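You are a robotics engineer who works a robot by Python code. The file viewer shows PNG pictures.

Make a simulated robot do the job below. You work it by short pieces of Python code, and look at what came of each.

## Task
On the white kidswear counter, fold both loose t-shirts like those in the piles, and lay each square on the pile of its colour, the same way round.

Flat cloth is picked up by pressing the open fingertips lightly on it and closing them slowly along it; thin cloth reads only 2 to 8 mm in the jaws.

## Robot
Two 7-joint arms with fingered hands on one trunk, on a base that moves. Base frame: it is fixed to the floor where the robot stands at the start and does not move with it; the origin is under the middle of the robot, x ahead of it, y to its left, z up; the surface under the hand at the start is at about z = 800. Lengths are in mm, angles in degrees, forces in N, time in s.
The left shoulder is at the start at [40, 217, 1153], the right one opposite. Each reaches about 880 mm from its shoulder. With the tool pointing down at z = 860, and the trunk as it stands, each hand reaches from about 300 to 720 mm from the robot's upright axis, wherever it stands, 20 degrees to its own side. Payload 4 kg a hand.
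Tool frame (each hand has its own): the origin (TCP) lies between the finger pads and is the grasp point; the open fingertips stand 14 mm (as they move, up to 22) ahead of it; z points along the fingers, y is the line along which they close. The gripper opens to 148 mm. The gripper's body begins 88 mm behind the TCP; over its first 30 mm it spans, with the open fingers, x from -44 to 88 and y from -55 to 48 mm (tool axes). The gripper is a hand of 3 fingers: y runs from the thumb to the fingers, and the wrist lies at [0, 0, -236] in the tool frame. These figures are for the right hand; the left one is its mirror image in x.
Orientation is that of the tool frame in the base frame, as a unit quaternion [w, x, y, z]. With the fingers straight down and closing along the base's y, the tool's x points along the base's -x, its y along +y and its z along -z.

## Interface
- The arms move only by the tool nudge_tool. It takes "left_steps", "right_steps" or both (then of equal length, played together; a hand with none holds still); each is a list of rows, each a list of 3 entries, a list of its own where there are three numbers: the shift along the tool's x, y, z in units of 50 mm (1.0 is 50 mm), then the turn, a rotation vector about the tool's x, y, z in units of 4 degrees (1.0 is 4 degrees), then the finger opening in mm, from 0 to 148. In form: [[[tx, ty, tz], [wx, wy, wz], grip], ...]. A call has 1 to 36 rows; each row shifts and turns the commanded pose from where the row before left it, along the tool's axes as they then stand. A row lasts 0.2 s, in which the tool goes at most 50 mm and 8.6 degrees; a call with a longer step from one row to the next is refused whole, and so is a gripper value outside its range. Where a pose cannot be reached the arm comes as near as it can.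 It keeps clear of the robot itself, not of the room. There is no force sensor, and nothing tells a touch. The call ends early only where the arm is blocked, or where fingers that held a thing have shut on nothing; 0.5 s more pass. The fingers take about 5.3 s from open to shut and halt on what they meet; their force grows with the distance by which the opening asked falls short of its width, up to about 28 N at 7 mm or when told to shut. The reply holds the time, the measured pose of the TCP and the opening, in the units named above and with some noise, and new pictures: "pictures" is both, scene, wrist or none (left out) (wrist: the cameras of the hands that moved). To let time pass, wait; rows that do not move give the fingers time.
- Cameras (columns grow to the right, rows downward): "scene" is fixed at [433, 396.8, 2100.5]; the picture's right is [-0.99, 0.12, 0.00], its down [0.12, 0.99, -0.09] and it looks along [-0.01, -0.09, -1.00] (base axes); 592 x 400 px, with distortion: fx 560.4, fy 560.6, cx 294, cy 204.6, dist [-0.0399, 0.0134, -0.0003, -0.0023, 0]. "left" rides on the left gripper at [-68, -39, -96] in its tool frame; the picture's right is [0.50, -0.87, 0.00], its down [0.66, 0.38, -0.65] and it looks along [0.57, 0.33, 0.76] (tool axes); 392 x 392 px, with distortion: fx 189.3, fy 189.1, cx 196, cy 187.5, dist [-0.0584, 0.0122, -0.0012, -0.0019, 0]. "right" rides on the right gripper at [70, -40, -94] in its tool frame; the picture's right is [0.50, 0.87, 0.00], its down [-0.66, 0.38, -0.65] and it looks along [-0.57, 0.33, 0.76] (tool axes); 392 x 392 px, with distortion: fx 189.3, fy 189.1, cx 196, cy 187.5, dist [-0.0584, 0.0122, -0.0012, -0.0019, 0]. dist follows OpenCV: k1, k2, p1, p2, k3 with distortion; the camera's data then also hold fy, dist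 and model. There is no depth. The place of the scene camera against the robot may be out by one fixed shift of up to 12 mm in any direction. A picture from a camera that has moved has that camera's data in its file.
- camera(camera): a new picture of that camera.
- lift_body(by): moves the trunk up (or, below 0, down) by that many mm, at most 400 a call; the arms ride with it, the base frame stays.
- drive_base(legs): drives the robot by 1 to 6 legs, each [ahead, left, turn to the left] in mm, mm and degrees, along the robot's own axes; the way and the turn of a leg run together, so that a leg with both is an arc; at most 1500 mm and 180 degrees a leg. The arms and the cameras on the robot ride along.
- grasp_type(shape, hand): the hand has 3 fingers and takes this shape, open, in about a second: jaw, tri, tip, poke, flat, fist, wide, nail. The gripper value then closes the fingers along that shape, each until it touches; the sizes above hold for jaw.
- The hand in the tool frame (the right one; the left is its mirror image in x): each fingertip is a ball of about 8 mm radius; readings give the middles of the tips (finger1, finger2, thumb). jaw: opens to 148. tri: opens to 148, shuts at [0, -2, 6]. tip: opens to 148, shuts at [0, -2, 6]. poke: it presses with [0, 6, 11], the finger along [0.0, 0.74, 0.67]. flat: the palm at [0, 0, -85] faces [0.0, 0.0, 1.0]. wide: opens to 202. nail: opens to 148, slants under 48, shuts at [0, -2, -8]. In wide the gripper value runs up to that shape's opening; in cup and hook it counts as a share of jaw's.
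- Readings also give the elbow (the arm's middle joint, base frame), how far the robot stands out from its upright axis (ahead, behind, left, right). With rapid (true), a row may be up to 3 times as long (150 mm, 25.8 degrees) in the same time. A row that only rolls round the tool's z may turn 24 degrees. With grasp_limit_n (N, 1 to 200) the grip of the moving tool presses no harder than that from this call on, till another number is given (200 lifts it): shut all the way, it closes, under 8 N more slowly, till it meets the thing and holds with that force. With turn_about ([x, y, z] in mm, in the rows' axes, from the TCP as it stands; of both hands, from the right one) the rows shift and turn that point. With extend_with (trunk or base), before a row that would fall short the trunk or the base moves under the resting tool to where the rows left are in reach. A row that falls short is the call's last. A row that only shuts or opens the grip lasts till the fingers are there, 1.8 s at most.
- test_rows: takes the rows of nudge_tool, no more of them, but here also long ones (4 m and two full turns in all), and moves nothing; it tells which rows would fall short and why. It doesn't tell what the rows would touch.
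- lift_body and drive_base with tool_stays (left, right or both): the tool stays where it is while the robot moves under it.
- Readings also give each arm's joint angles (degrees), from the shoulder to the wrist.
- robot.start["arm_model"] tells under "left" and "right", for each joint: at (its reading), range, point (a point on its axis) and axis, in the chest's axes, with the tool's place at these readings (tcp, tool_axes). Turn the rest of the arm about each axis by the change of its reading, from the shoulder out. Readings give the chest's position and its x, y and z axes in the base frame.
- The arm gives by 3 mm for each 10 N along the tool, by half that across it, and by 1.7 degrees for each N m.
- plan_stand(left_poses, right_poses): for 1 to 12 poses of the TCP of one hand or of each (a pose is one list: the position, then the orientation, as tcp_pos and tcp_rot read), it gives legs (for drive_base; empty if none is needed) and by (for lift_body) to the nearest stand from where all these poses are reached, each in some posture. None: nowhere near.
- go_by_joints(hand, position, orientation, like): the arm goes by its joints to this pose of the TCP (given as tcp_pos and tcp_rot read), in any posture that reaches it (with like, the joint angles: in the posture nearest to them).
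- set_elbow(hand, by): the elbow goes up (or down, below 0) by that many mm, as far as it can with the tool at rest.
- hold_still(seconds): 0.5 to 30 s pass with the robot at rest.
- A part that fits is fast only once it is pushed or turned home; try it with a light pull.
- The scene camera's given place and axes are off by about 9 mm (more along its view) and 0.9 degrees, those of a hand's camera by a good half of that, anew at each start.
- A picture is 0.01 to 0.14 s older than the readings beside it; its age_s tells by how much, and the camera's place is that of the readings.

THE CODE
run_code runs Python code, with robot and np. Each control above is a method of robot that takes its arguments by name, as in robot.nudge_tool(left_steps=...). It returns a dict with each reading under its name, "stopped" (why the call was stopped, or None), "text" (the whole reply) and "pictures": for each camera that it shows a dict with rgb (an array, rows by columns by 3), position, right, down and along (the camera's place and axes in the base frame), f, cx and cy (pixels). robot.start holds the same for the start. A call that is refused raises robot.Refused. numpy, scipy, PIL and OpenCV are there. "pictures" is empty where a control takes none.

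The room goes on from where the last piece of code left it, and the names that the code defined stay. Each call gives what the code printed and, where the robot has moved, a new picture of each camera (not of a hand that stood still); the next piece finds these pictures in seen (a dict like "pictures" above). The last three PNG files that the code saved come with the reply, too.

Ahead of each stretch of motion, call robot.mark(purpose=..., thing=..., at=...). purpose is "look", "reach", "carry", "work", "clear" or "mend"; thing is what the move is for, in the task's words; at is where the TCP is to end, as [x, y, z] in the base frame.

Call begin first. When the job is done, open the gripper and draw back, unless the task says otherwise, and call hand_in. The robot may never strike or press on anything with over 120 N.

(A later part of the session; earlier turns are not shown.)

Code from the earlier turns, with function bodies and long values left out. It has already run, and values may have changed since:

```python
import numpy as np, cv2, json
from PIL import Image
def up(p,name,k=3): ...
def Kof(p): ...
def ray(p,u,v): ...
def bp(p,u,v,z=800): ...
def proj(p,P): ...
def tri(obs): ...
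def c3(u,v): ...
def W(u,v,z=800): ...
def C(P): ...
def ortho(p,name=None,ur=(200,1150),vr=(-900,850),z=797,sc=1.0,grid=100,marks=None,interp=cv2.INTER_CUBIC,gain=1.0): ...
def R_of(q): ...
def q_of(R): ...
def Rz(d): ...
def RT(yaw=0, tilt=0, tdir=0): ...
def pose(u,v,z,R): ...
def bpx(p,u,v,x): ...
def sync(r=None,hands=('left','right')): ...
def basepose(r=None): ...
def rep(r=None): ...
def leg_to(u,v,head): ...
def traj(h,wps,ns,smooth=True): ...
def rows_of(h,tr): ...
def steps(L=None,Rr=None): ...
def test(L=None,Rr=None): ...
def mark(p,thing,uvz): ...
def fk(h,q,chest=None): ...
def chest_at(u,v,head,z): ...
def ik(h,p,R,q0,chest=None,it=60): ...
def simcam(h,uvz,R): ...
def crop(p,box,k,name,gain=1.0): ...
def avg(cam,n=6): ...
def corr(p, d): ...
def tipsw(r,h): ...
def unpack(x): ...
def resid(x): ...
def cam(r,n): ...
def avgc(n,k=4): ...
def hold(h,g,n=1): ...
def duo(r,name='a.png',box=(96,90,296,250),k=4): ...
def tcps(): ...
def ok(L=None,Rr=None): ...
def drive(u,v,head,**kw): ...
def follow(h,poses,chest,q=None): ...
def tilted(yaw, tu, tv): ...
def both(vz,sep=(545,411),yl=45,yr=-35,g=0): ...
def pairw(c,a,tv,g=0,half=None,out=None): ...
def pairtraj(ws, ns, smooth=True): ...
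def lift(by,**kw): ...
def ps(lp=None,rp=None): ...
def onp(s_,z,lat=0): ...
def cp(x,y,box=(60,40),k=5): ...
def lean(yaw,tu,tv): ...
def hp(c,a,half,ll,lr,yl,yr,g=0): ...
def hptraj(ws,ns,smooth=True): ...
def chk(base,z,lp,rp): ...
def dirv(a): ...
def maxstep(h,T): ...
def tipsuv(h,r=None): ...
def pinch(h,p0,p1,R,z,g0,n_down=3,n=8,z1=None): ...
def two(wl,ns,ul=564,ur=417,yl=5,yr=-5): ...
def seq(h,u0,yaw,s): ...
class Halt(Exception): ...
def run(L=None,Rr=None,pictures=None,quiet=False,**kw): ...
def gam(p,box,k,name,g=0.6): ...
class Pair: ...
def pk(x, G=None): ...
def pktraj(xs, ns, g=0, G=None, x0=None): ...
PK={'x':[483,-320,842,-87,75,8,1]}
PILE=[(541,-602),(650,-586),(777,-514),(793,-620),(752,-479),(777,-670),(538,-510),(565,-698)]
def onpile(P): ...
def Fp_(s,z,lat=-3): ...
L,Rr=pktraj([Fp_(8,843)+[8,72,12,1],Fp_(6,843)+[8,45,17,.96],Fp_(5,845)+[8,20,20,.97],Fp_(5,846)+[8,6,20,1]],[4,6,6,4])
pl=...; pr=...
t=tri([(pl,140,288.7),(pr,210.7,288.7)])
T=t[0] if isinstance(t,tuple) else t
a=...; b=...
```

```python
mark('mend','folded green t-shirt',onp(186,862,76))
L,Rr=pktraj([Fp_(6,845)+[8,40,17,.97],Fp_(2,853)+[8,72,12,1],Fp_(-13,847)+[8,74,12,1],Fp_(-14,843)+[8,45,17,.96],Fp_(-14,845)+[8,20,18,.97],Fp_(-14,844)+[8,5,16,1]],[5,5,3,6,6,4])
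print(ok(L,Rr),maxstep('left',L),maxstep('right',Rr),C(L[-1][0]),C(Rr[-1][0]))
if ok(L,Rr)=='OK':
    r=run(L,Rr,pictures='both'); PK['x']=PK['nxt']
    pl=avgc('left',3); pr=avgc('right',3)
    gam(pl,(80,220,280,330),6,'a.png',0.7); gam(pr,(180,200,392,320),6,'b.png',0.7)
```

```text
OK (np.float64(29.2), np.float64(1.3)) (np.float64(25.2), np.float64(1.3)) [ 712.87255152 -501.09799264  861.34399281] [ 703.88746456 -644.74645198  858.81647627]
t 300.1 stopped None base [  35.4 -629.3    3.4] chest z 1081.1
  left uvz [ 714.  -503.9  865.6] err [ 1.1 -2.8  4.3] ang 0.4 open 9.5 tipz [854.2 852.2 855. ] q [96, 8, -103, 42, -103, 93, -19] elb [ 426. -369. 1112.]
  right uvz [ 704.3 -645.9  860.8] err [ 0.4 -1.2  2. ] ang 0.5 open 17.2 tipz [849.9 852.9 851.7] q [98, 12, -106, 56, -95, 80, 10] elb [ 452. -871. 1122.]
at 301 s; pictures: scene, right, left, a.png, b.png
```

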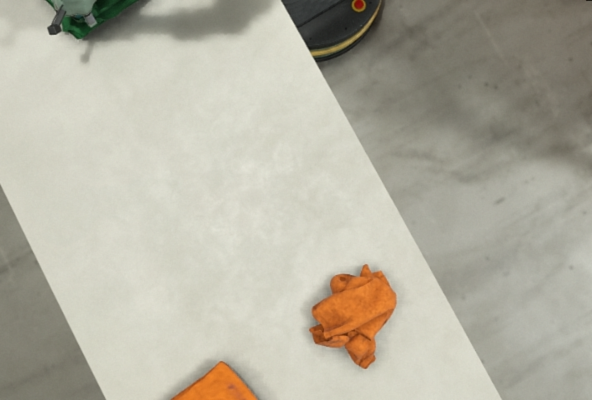

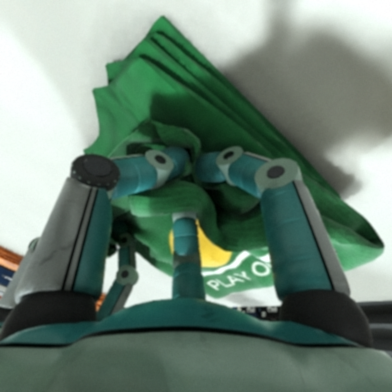

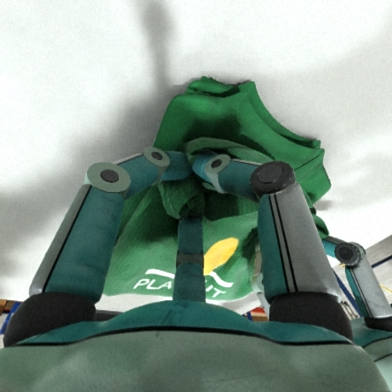

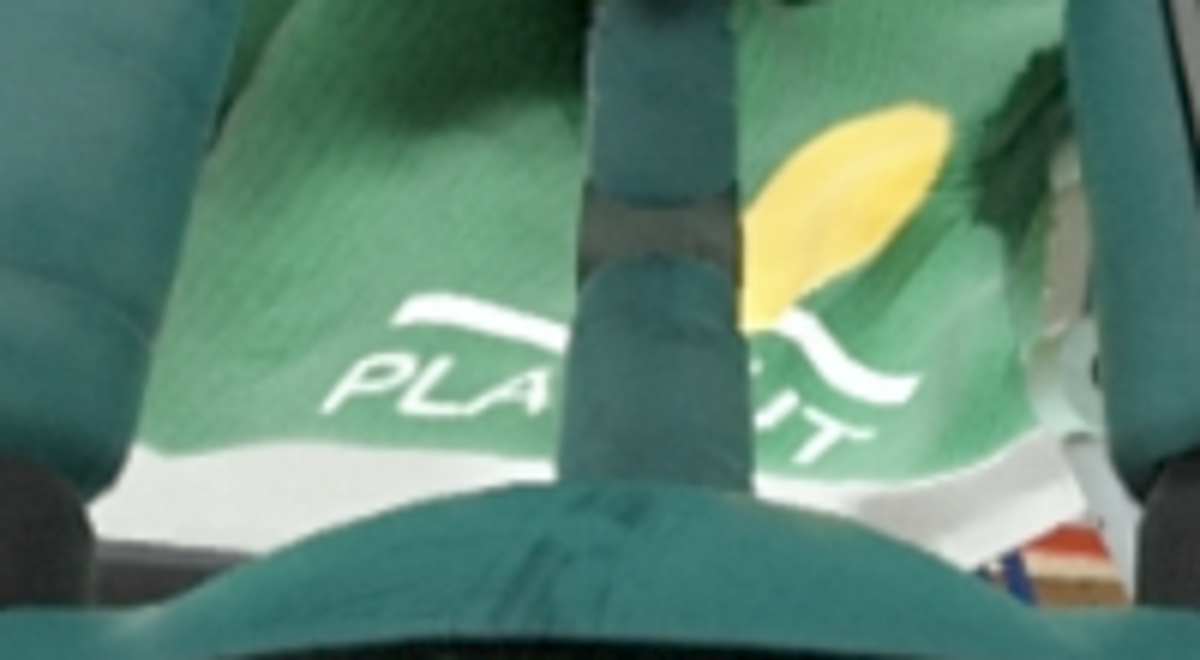

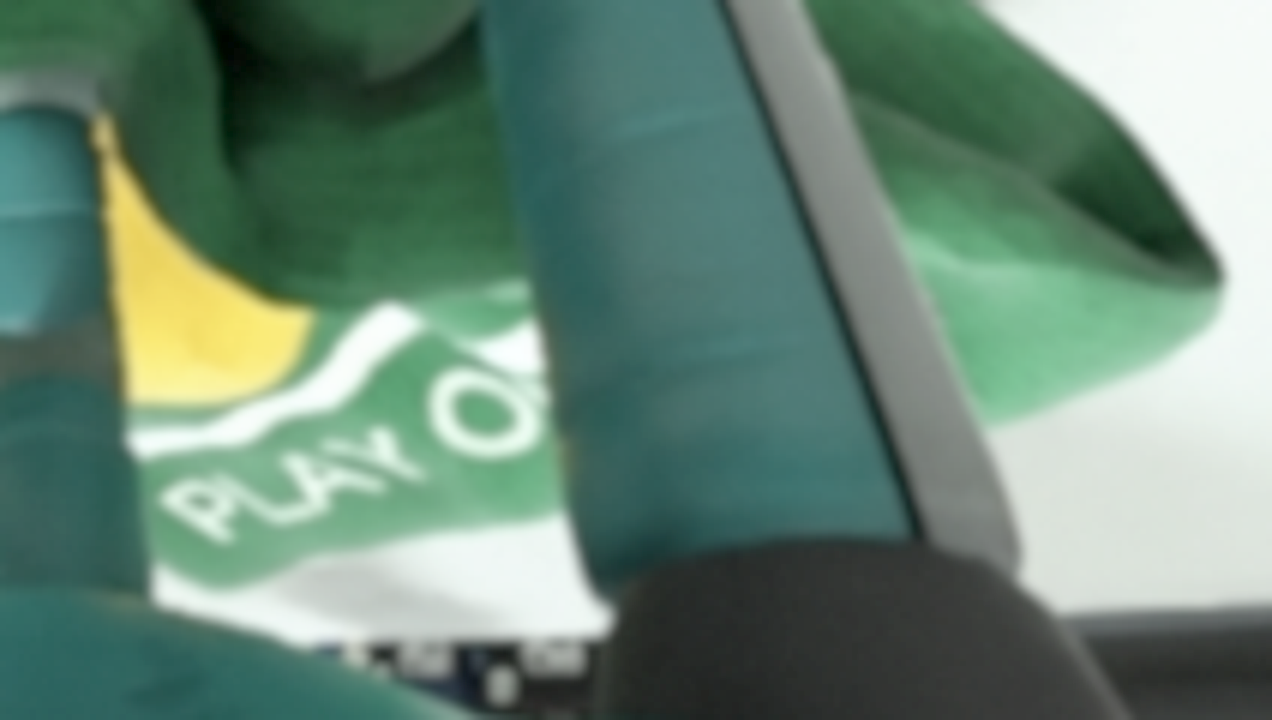

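```python
A_=lambda x,y:(80+x/6,220+y/6); B_=lambda x,y:(180+x/6,200+y/6)
for nm,a,b in (('Pbot',A_(325,410),B_(222,538)),('Lcorner',A_(402,408),B_(275,520)),('Aapex',A_(530,372),B_(295,458))):
    X,res=tri([(pl,*a),(pr,*b)]); print(nm,onpile(C(X)),np.round(res,1))
X,res=tri([(pl,*A_(170,455)),(pr,*B_(220,587))]); print('left fold corner',onpile(C(X)),np.round(res,1))
for z in (840,850,860): print(z,'right corner',onpile(C(bp(pr,*B_(1222,275),z))))
print([onpile(t) for t in tcps()])
gam(pl,(110,60,350,280),5,'a.png',0.6); gam(pr,(70,60,310,280),5,'b.png',0.6)
```

```text
Pbot [ 39.  58. 871.] [0.7 0.7]
Lcorner [ 38.  43. 868.] [0.6 0.6]
Aapex [ 50.  23. 865.] [1. 1.]
left fold corner [ 23.  79. 873.] [1.1 1.1]
840 right corner [  -8. -102.  840.]
850 right corner [   9. -106.  850.]
860 right corner [  27. -111.  860.]
[array([185.,  73., 866.]), array([156., -66., 861.])]
at 301 s; pictures: a.png, b.png
```

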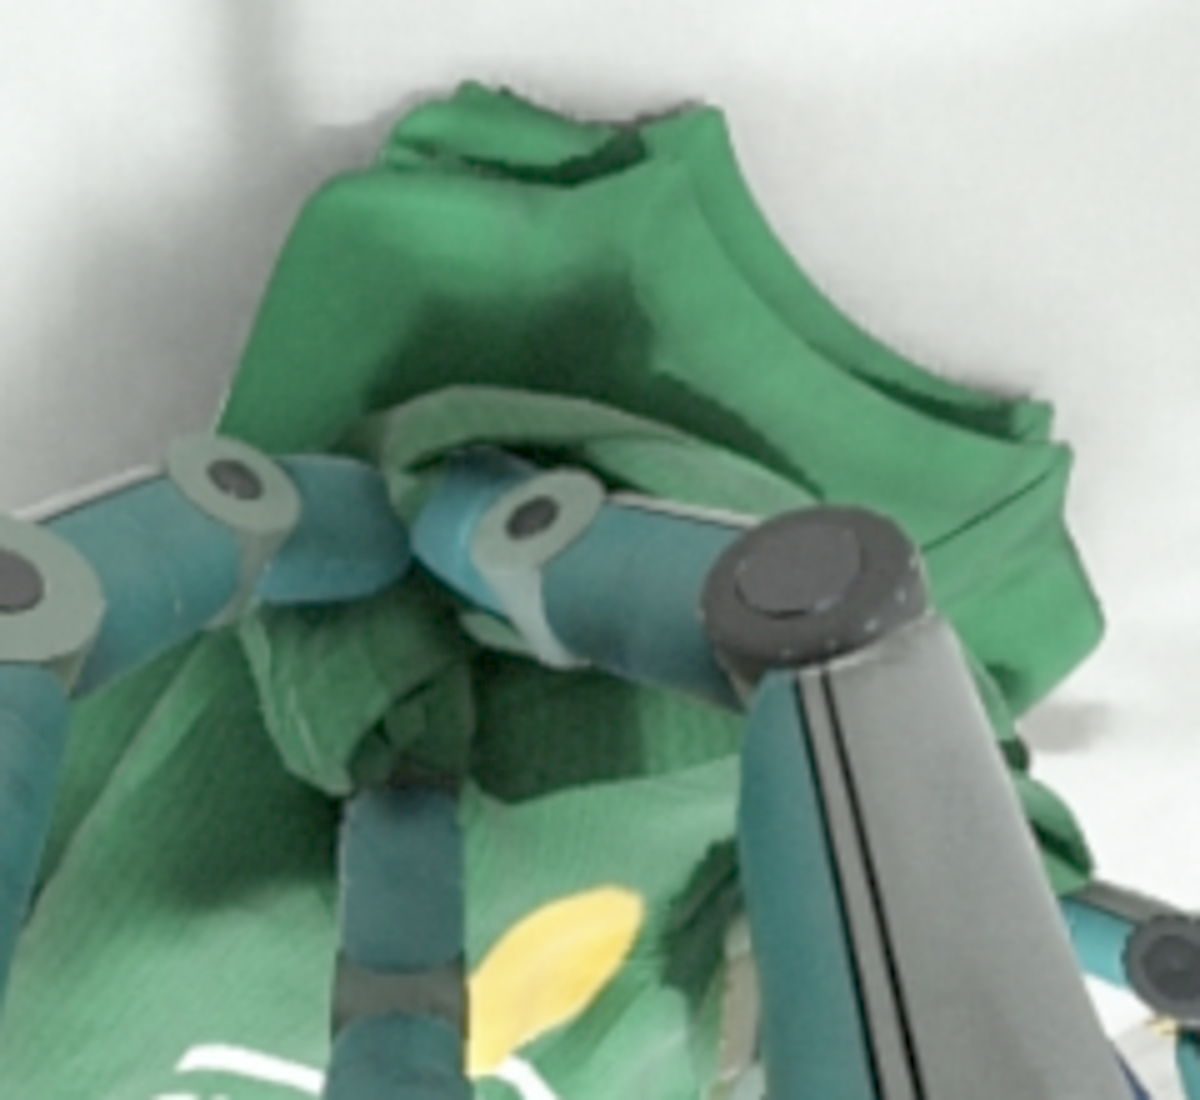

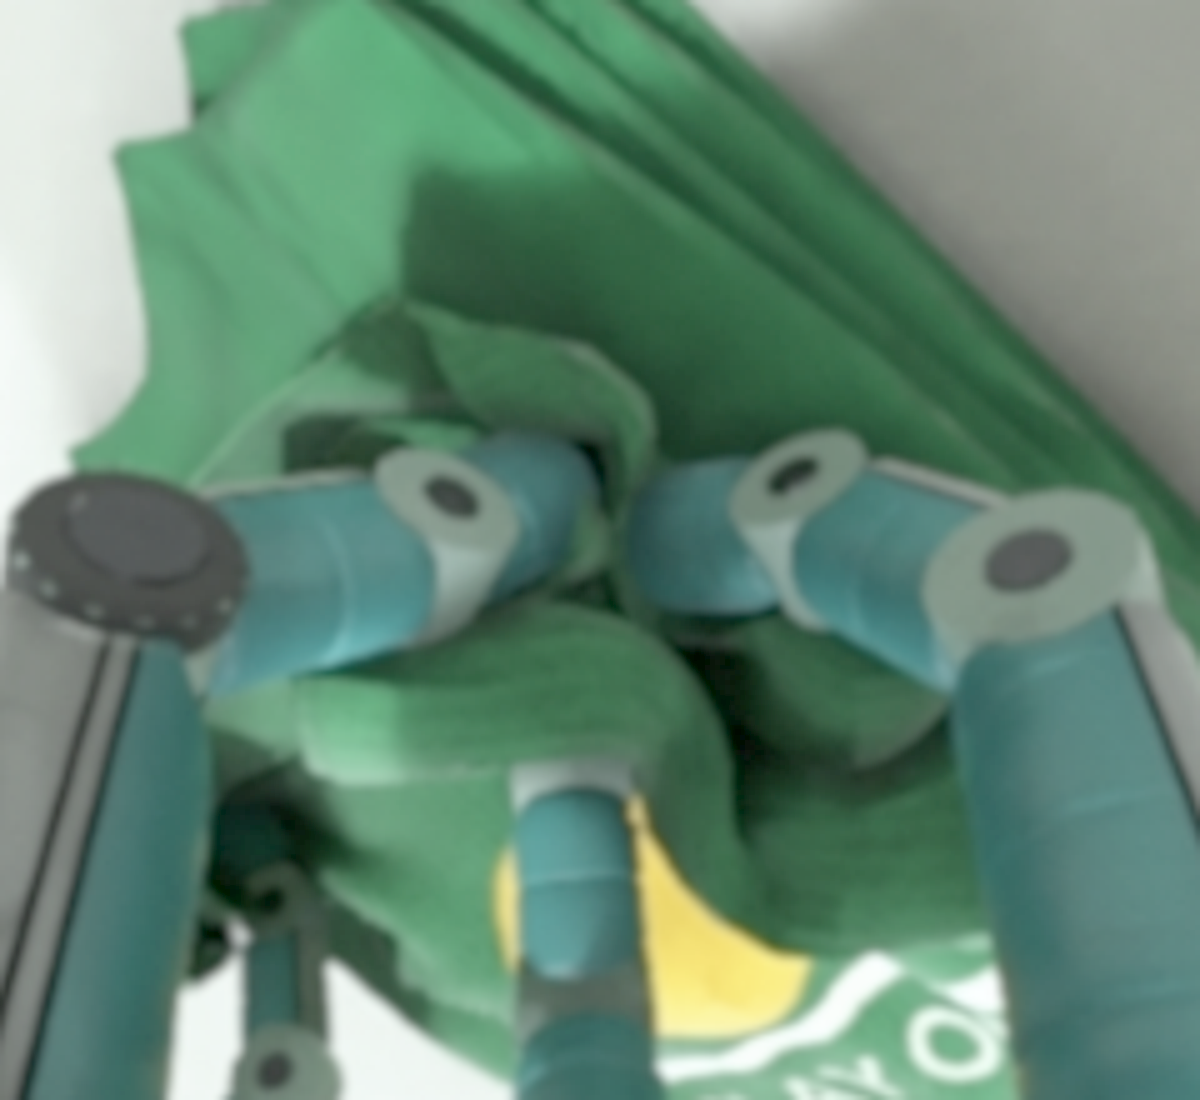

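```python
mark('clear','folded green t-shirt',onp(215,930,92))
def stroke(h,wps,ns,g0,g1,ng):
    T=traj(h,wps,ns)
    return [(p,R,float(g0+(g1-g0)*min(1,(i+1)/ng))) for i,(p,R,_) in enumerate(T)]
RLe=RT(70,21,2); RRe=RT(100,23,14)
L=stroke('left',[(onp(206,870,88),RT(70,17,-12),0),(onp(228,873,98),RLe,0),(onp(232,895,100),RLe,0),(onp(205,935,95),RT(70,14,2),0)],[7,4,2,3],12,56,7)
Rr=stroke('right',[(onp(180,867,-80),RT(100,17,28),0),(onp(222,872,-97),RRe,0),(onp(228,895,-99),RRe,0),(onp(200,935,-95),RT(100,14,14),0)],[7,4,2,3],18,56,7)
print(ok(L,Rr),maxstep('left',L),maxstep('right',Rr))
if ok(L,Rr)=='OK':
    r=run(L,Rr,pictures='both')
    pl=avgc('left',4); pr=avgc('right',4)
    gam(pl,(40,60,352,330),4,'a.png',0.7); gam(pr,(40,60,352,330),4,'b.png',0.7)
    ortho(avgc('scene'),'c.png',ur=(550,850),vr=(-700,-400),z=845,sc=2.5,grid=50,marks=PILE,gain=1.3)
```

```text
OK (np.float64(20.1), np.float64(2.3)) (np.float64(20.5), np.float64(3.0))
t 305.7 stopped None base [  35.4 -629.3    3.4] chest z 1081.0
  left uvz [ 731.5 -481.5  935.1] err [ 0.8 -2.1  0.1] ang 0.3 open 55.8 tipz [919.8 914.  930. ] q [104, 9, -106, 47, -108, 93, -15] elb [ 417. -360. 1160.]
  right uvz [ 752.4 -669.8  934.9] err [ 0.1 -1.6 -0.1] ang 0.1 open 55.8 tipz [916.3 916.9 929.8] q [104, 4, -111, 38, -98, 90, -1] elb [ 446. -820. 1160.]
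at 306 s; pictures: scene, right, left, a.png, b.png, c.png
```

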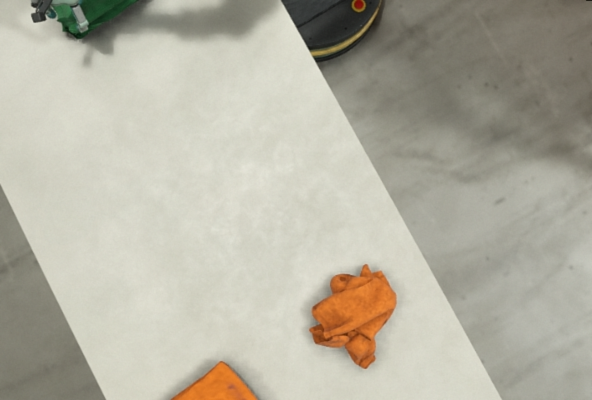

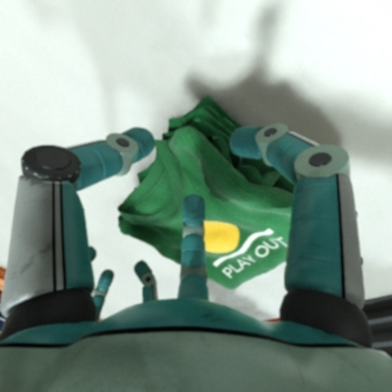

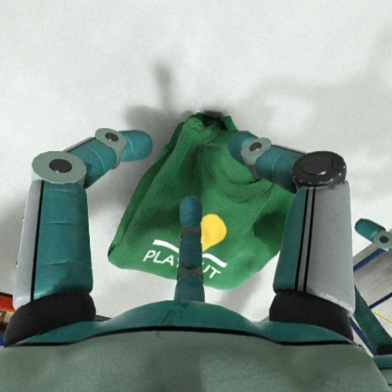

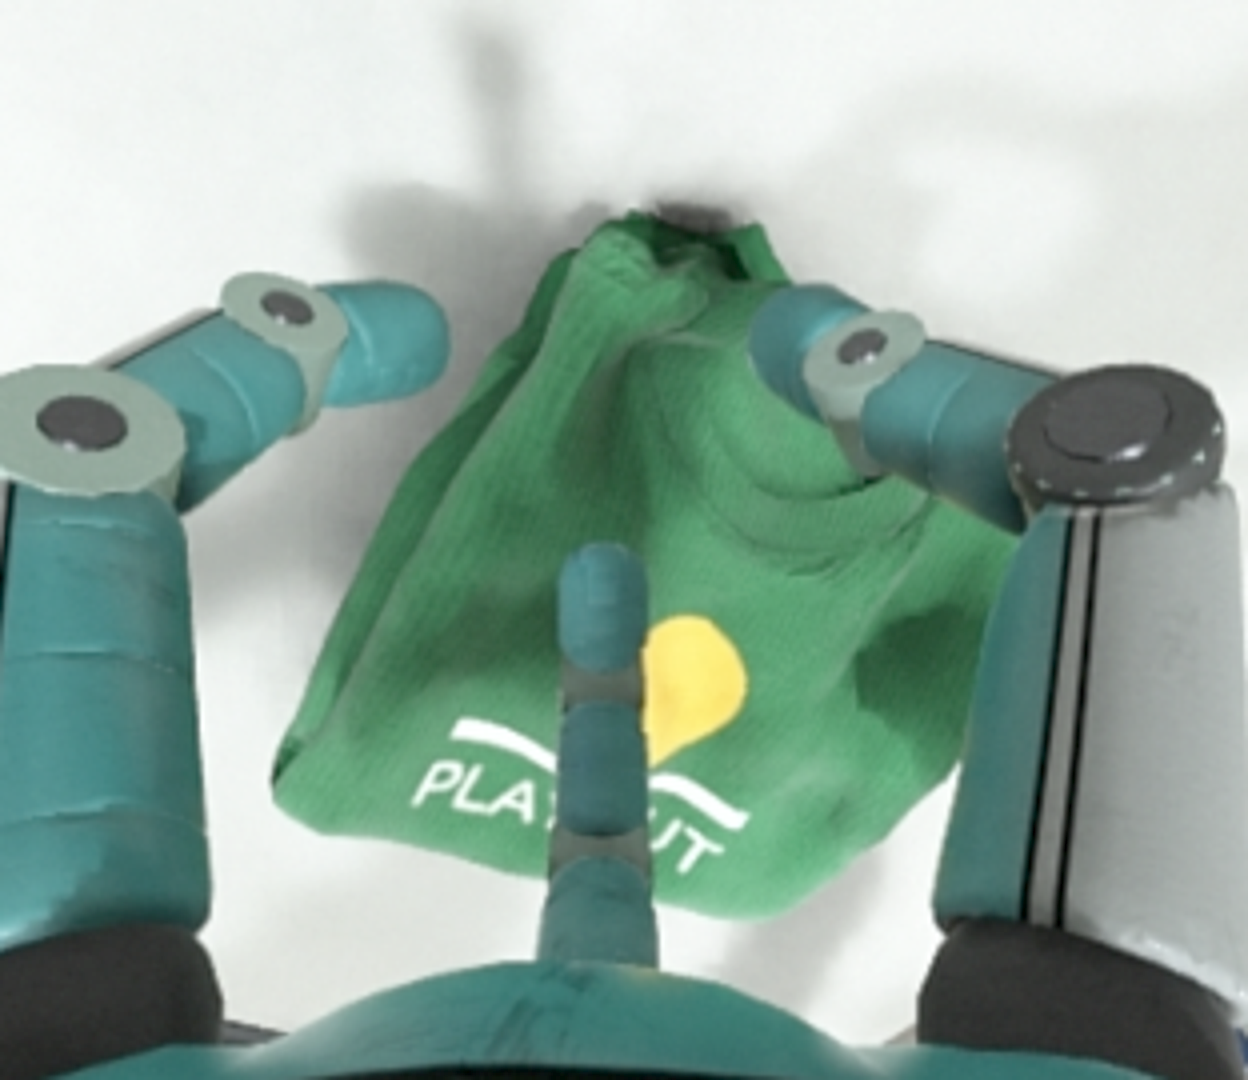

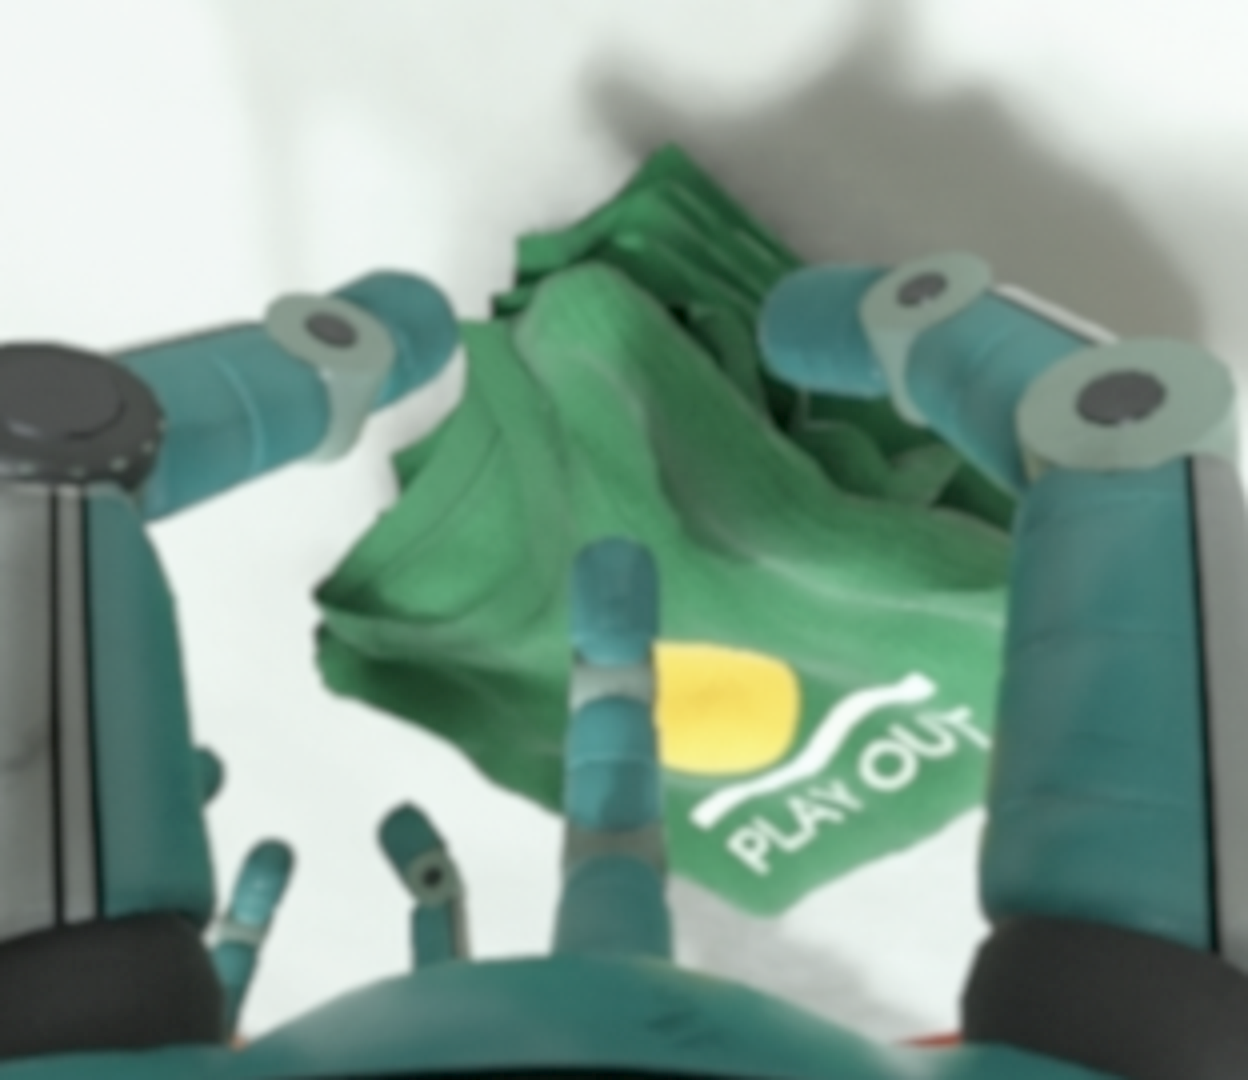

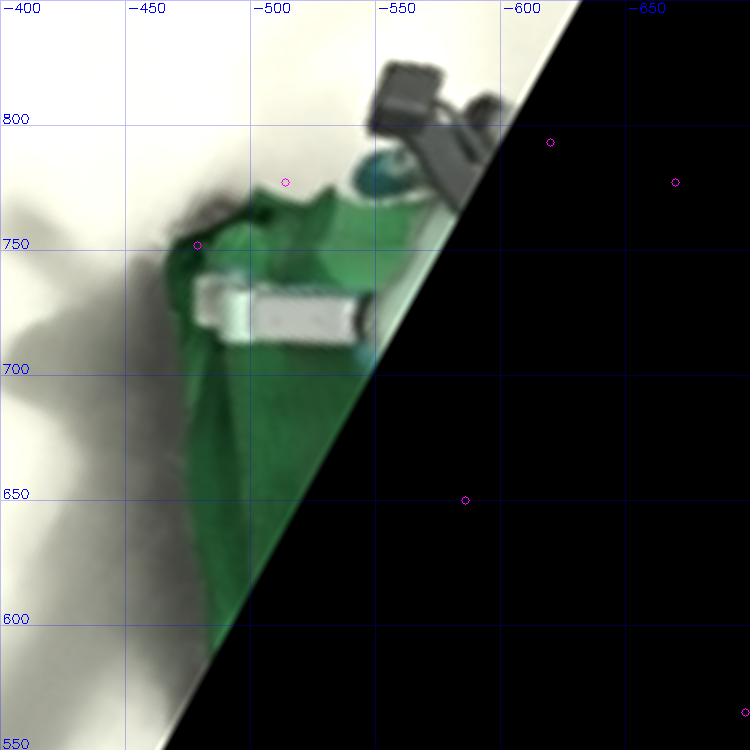

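```python
A_=lambda x,y:(40+x/4,60+y/4)
for nm,a,b in (('Pbot',(418,805),(762,868)),('line L end',(455,732),(700,818)),('line R end',(743,822),(928,683)),('T bot',(687,868),(985,742)),('left fold corner',(275,790),(765,915))):
    X,res=tri([(pl,*A_(*a)),(pr,*A_(*b))]); print(nm,onpile(C(X)),np.round(res,1))
a=ortho(pl,None,ur=(480,850),vr=(-760,-420),z=858,sc=2.2,grid=50,marks=PILE,gain=1.4)
b=ortho(pr,None,ur=(480,850),vr=(-760,-420),z=858,sc=2.2,grid=50,marks=PILE,gain=1.4)
Image.fromarray(np.hstack([a,b])).save('c.png')
pr=avgc('right',10); gam(pr,(140,85,310,230),8,'b.png',0.55)
```

```text
Pbot [ 50.  62. 870.] [1.4 1.4]
line L end [ 80.  62. 864.] [2. 2.]
line R end [ 80. -52. 869.] [0.7 0.7]
T bot [ 51. -46. 869.] [0.8 0.8]
left fold corner [ 19. 102. 857.] [2.7 2.7]
at 306 s; pictures: c.png, b.png
```

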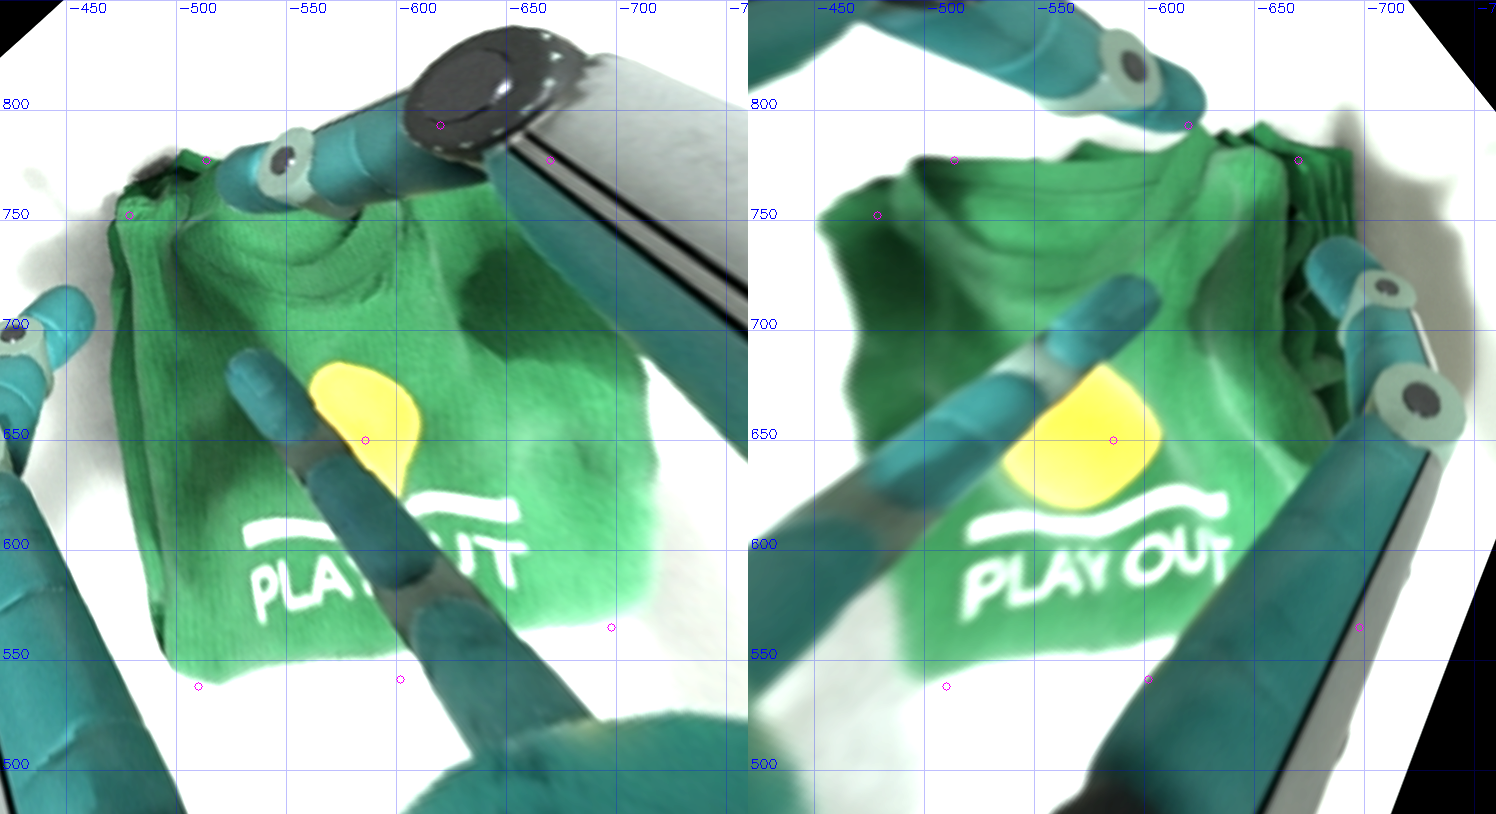

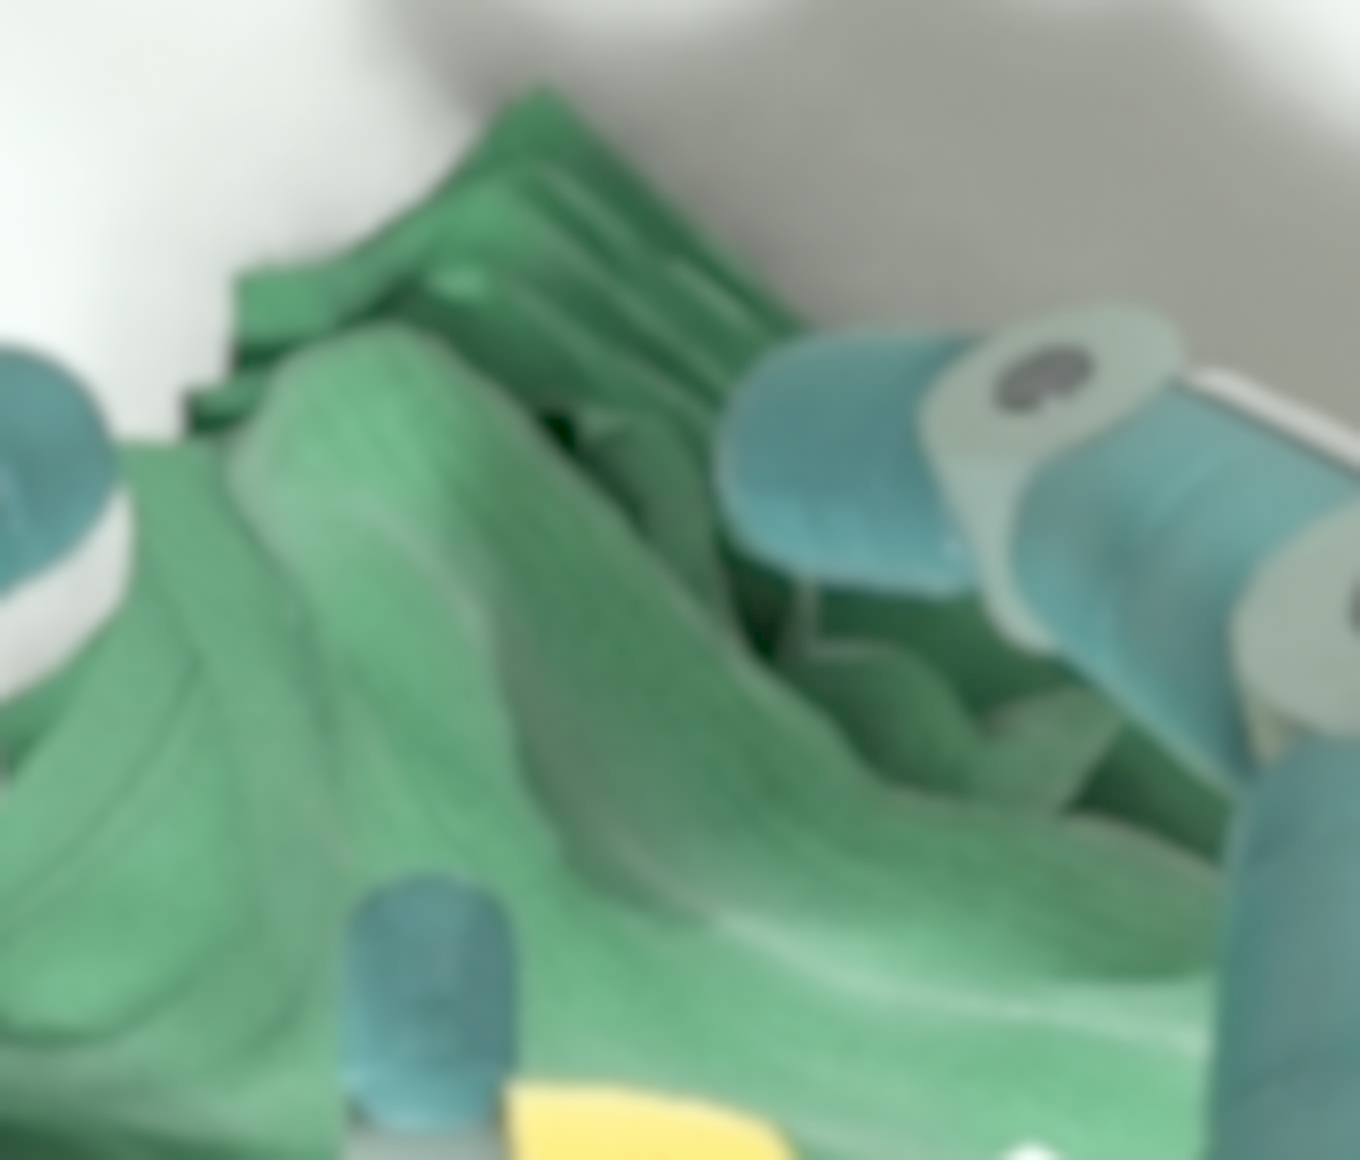

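```python
G0L,G0R=pl,pr
mark('work','folded green t-shirt',onp(168,857,-78))
RLp=RT(70,6,8); RRp=RT(90,5,8)
L=traj('left',[(onp(168,895,72),RLp,34),(onp(168,858,74),RLp,34),(onp(168,855,80),RLp,34),(onp(168,855,80),RLp,34),(onp(172,890,84),RLp,34),(onp(140,940,90),RT(70,8,8),50)],[4,4,3,3,3,4])
Rr=traj('right',[(onp(168,900,-68),RRp,34),(onp(168,858,-70),RRp,34),(onp(168,855,-82),RRp,34),(onp(168,855,-82),RRp,34),(onp(172,890,-86),RRp,34),(onp(140,940,-92),RT(95,8,8),50)],[4,4,3,3,3,4])
print(ok(L,Rr),maxstep('left',L),maxstep('right',Rr))
if ok(L,Rr)=='OK':
    r=run(L[:14],Rr[:14])
    r=run(L[14:],Rr[14:],pictures='both')
    pl=avgc('left',4); pr=avgc('right',6)
    gam(pl,(40,0,352,300),4,'a.png',0.7); gam(pr,(40,0,352,300),4,'b.png',0.6)
    a=ortho(pl,None,ur=(480,850),vr=(-760,-420),z=858,sc=2.2,grid=50,marks=PILE,gain=1.4)
    b=ortho(pr,None,ur=(480,850),vr=(-760,-420),z=858,sc=2.2,grid=50,marks=PILE,gain=1.4)
    Image.fromarray(np.hstack([a,b])).save('c.png')
```

```text
OK (np.float64(19.1), np.float64(2.0)) (np.float64(18.0), np.float64(3.4))
t 309.1 stopped None base [  35.4 -629.3    3.4] chest z 1081.1
  left uvz [ 696.8 -504.4  864.9] err [ 0.6 -5.   9.9] ang 0.8 open 33.9 tipz [850.5 849.8 853.2] q [98, 8, -106, 49, -106, 94, -12] elb [ 425. -368. 1123.]
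  right uvz [ 717.3 -659.5  860.6] err [-1.5  0.3  5.6] ang 0.6 open 30.2 tipz [846.8 846.7 849.9] q [98, 1, -113, 36, -97, 94, 7] elb [ 451. -802. 1118.]
t 311.9 stopped None base [  35.4 -629.3    3.4] chest z 1081.2
  left uvz [ 667.2 -494.7  940.5] err [ 0.1 -1.3  0.5] ang 0.2 open 49.7 tipz [925.8 922.5 930.6] q [106, 15, -104, 64, -109, 100, -6] elb [ 407. -328. 1176.]
  right uvz [ 693.  -675.2  940. ] err [ 0.6 -1.6  0. ] ang 0.2 open 51.2 tipz [923.2 924.  931.1] q [108, 10, -112, 57, -98, 94, 13] elb [ 440. -860. 1187.]
at 312 s; pictures: scene, right, left, a.png, b.png, c.png
```

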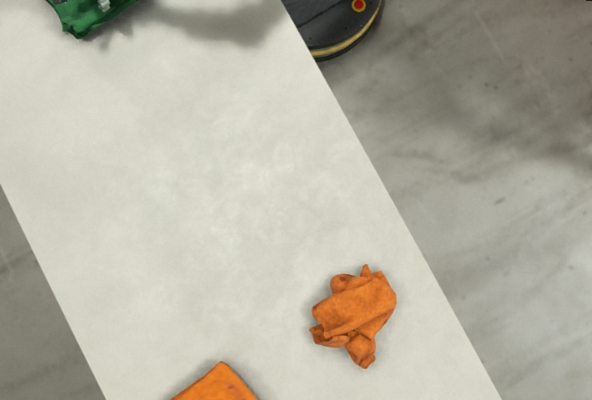

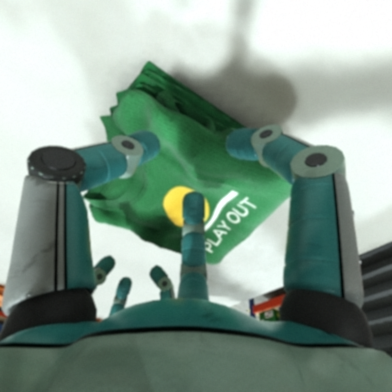

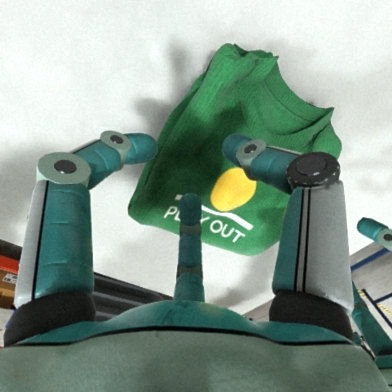

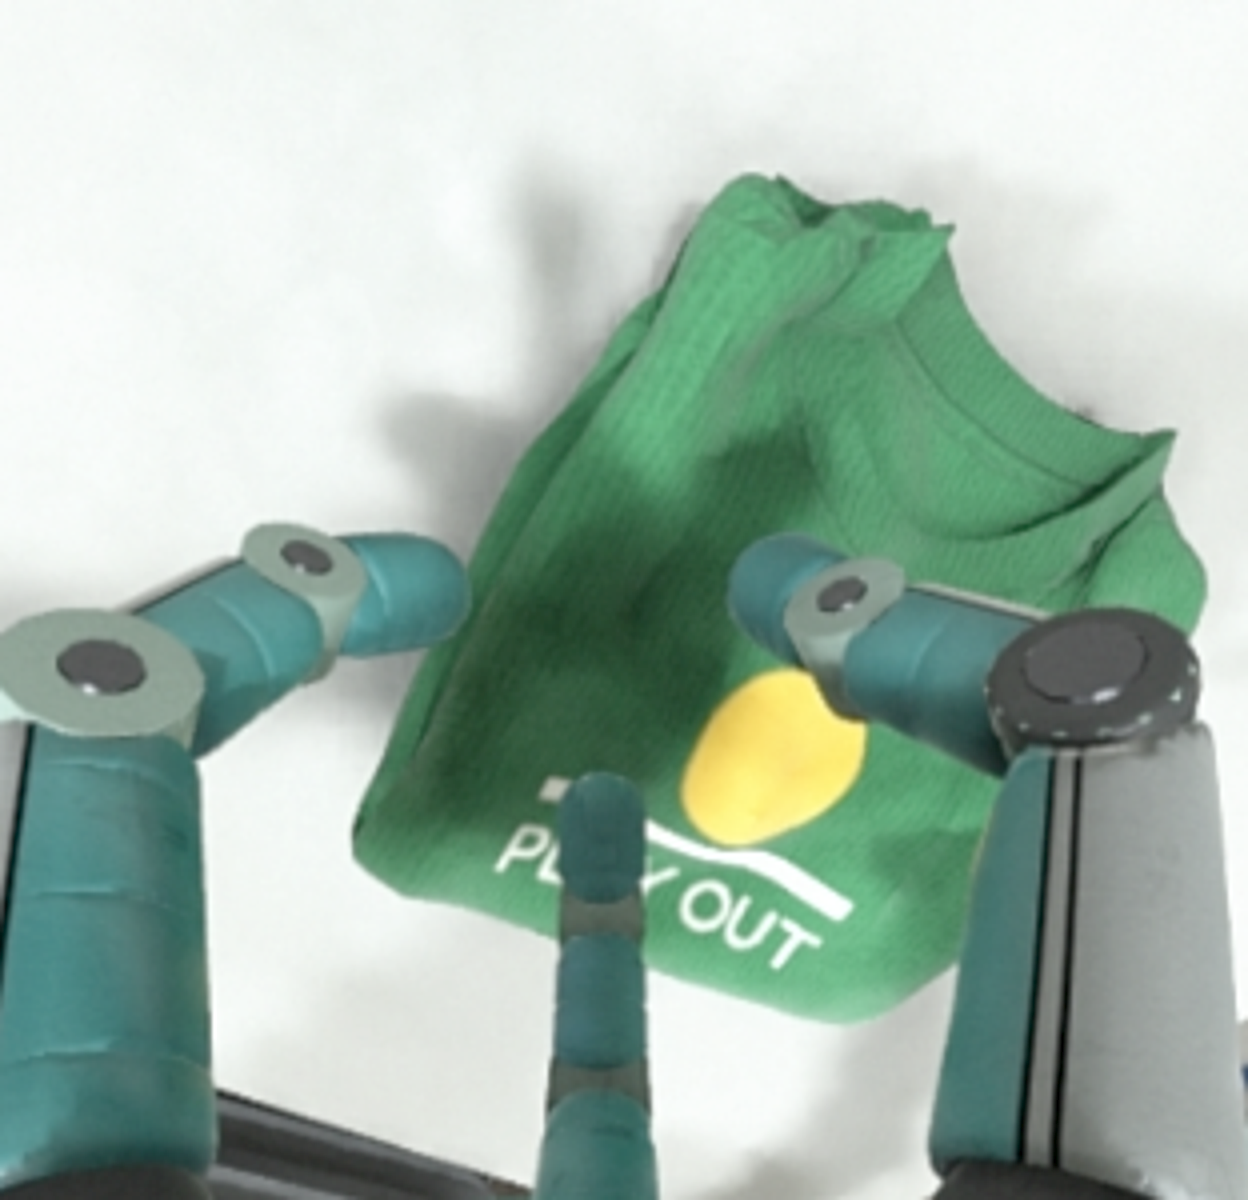

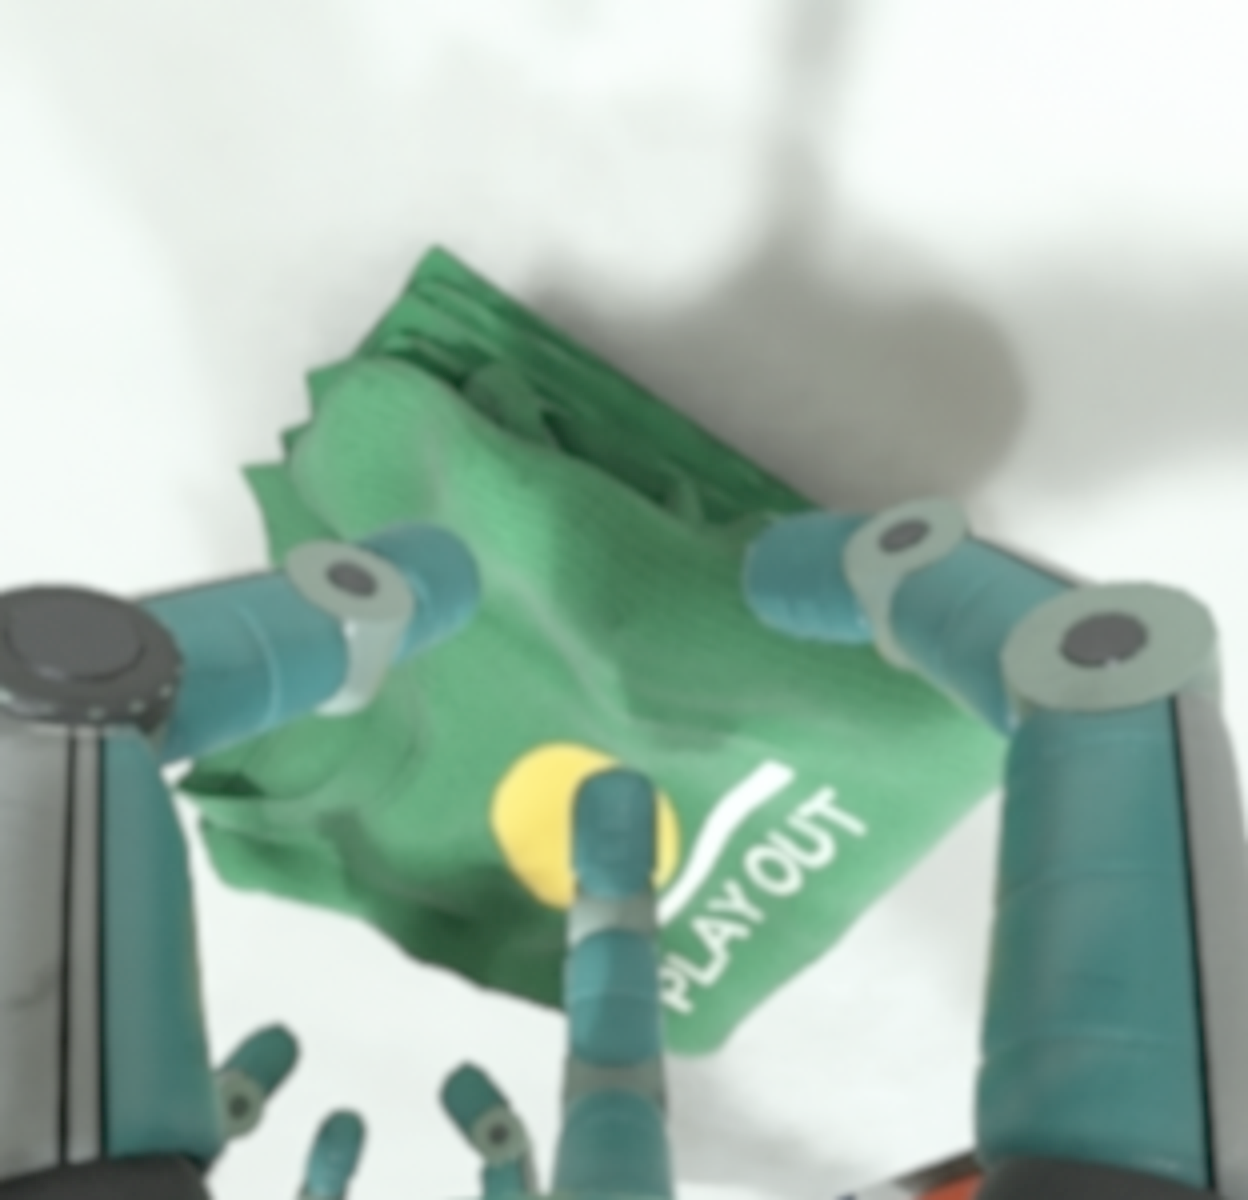

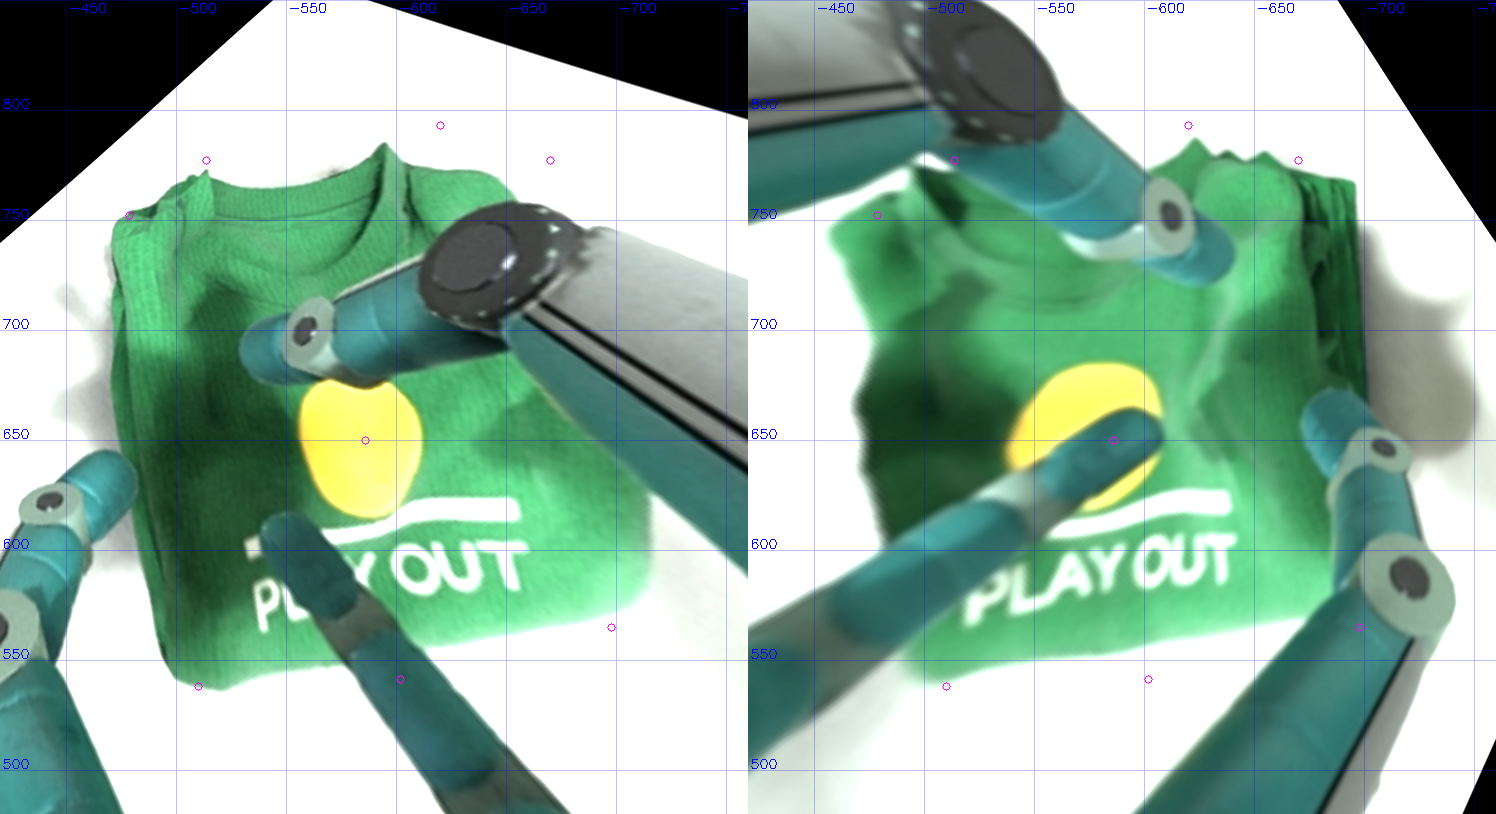

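```python
p=avgc('scene',16); S0=p
ortho(p,'a.png',ur=(360,630),vr=(270,540),z=820,sc=4.5,grid=50,gain=1.15)
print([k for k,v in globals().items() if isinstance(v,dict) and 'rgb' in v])
```

```text
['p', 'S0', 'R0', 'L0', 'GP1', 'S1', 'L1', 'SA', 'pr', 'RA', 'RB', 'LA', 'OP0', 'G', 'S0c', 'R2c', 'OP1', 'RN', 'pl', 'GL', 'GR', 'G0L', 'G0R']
at 312 s; pictures: a.png
```

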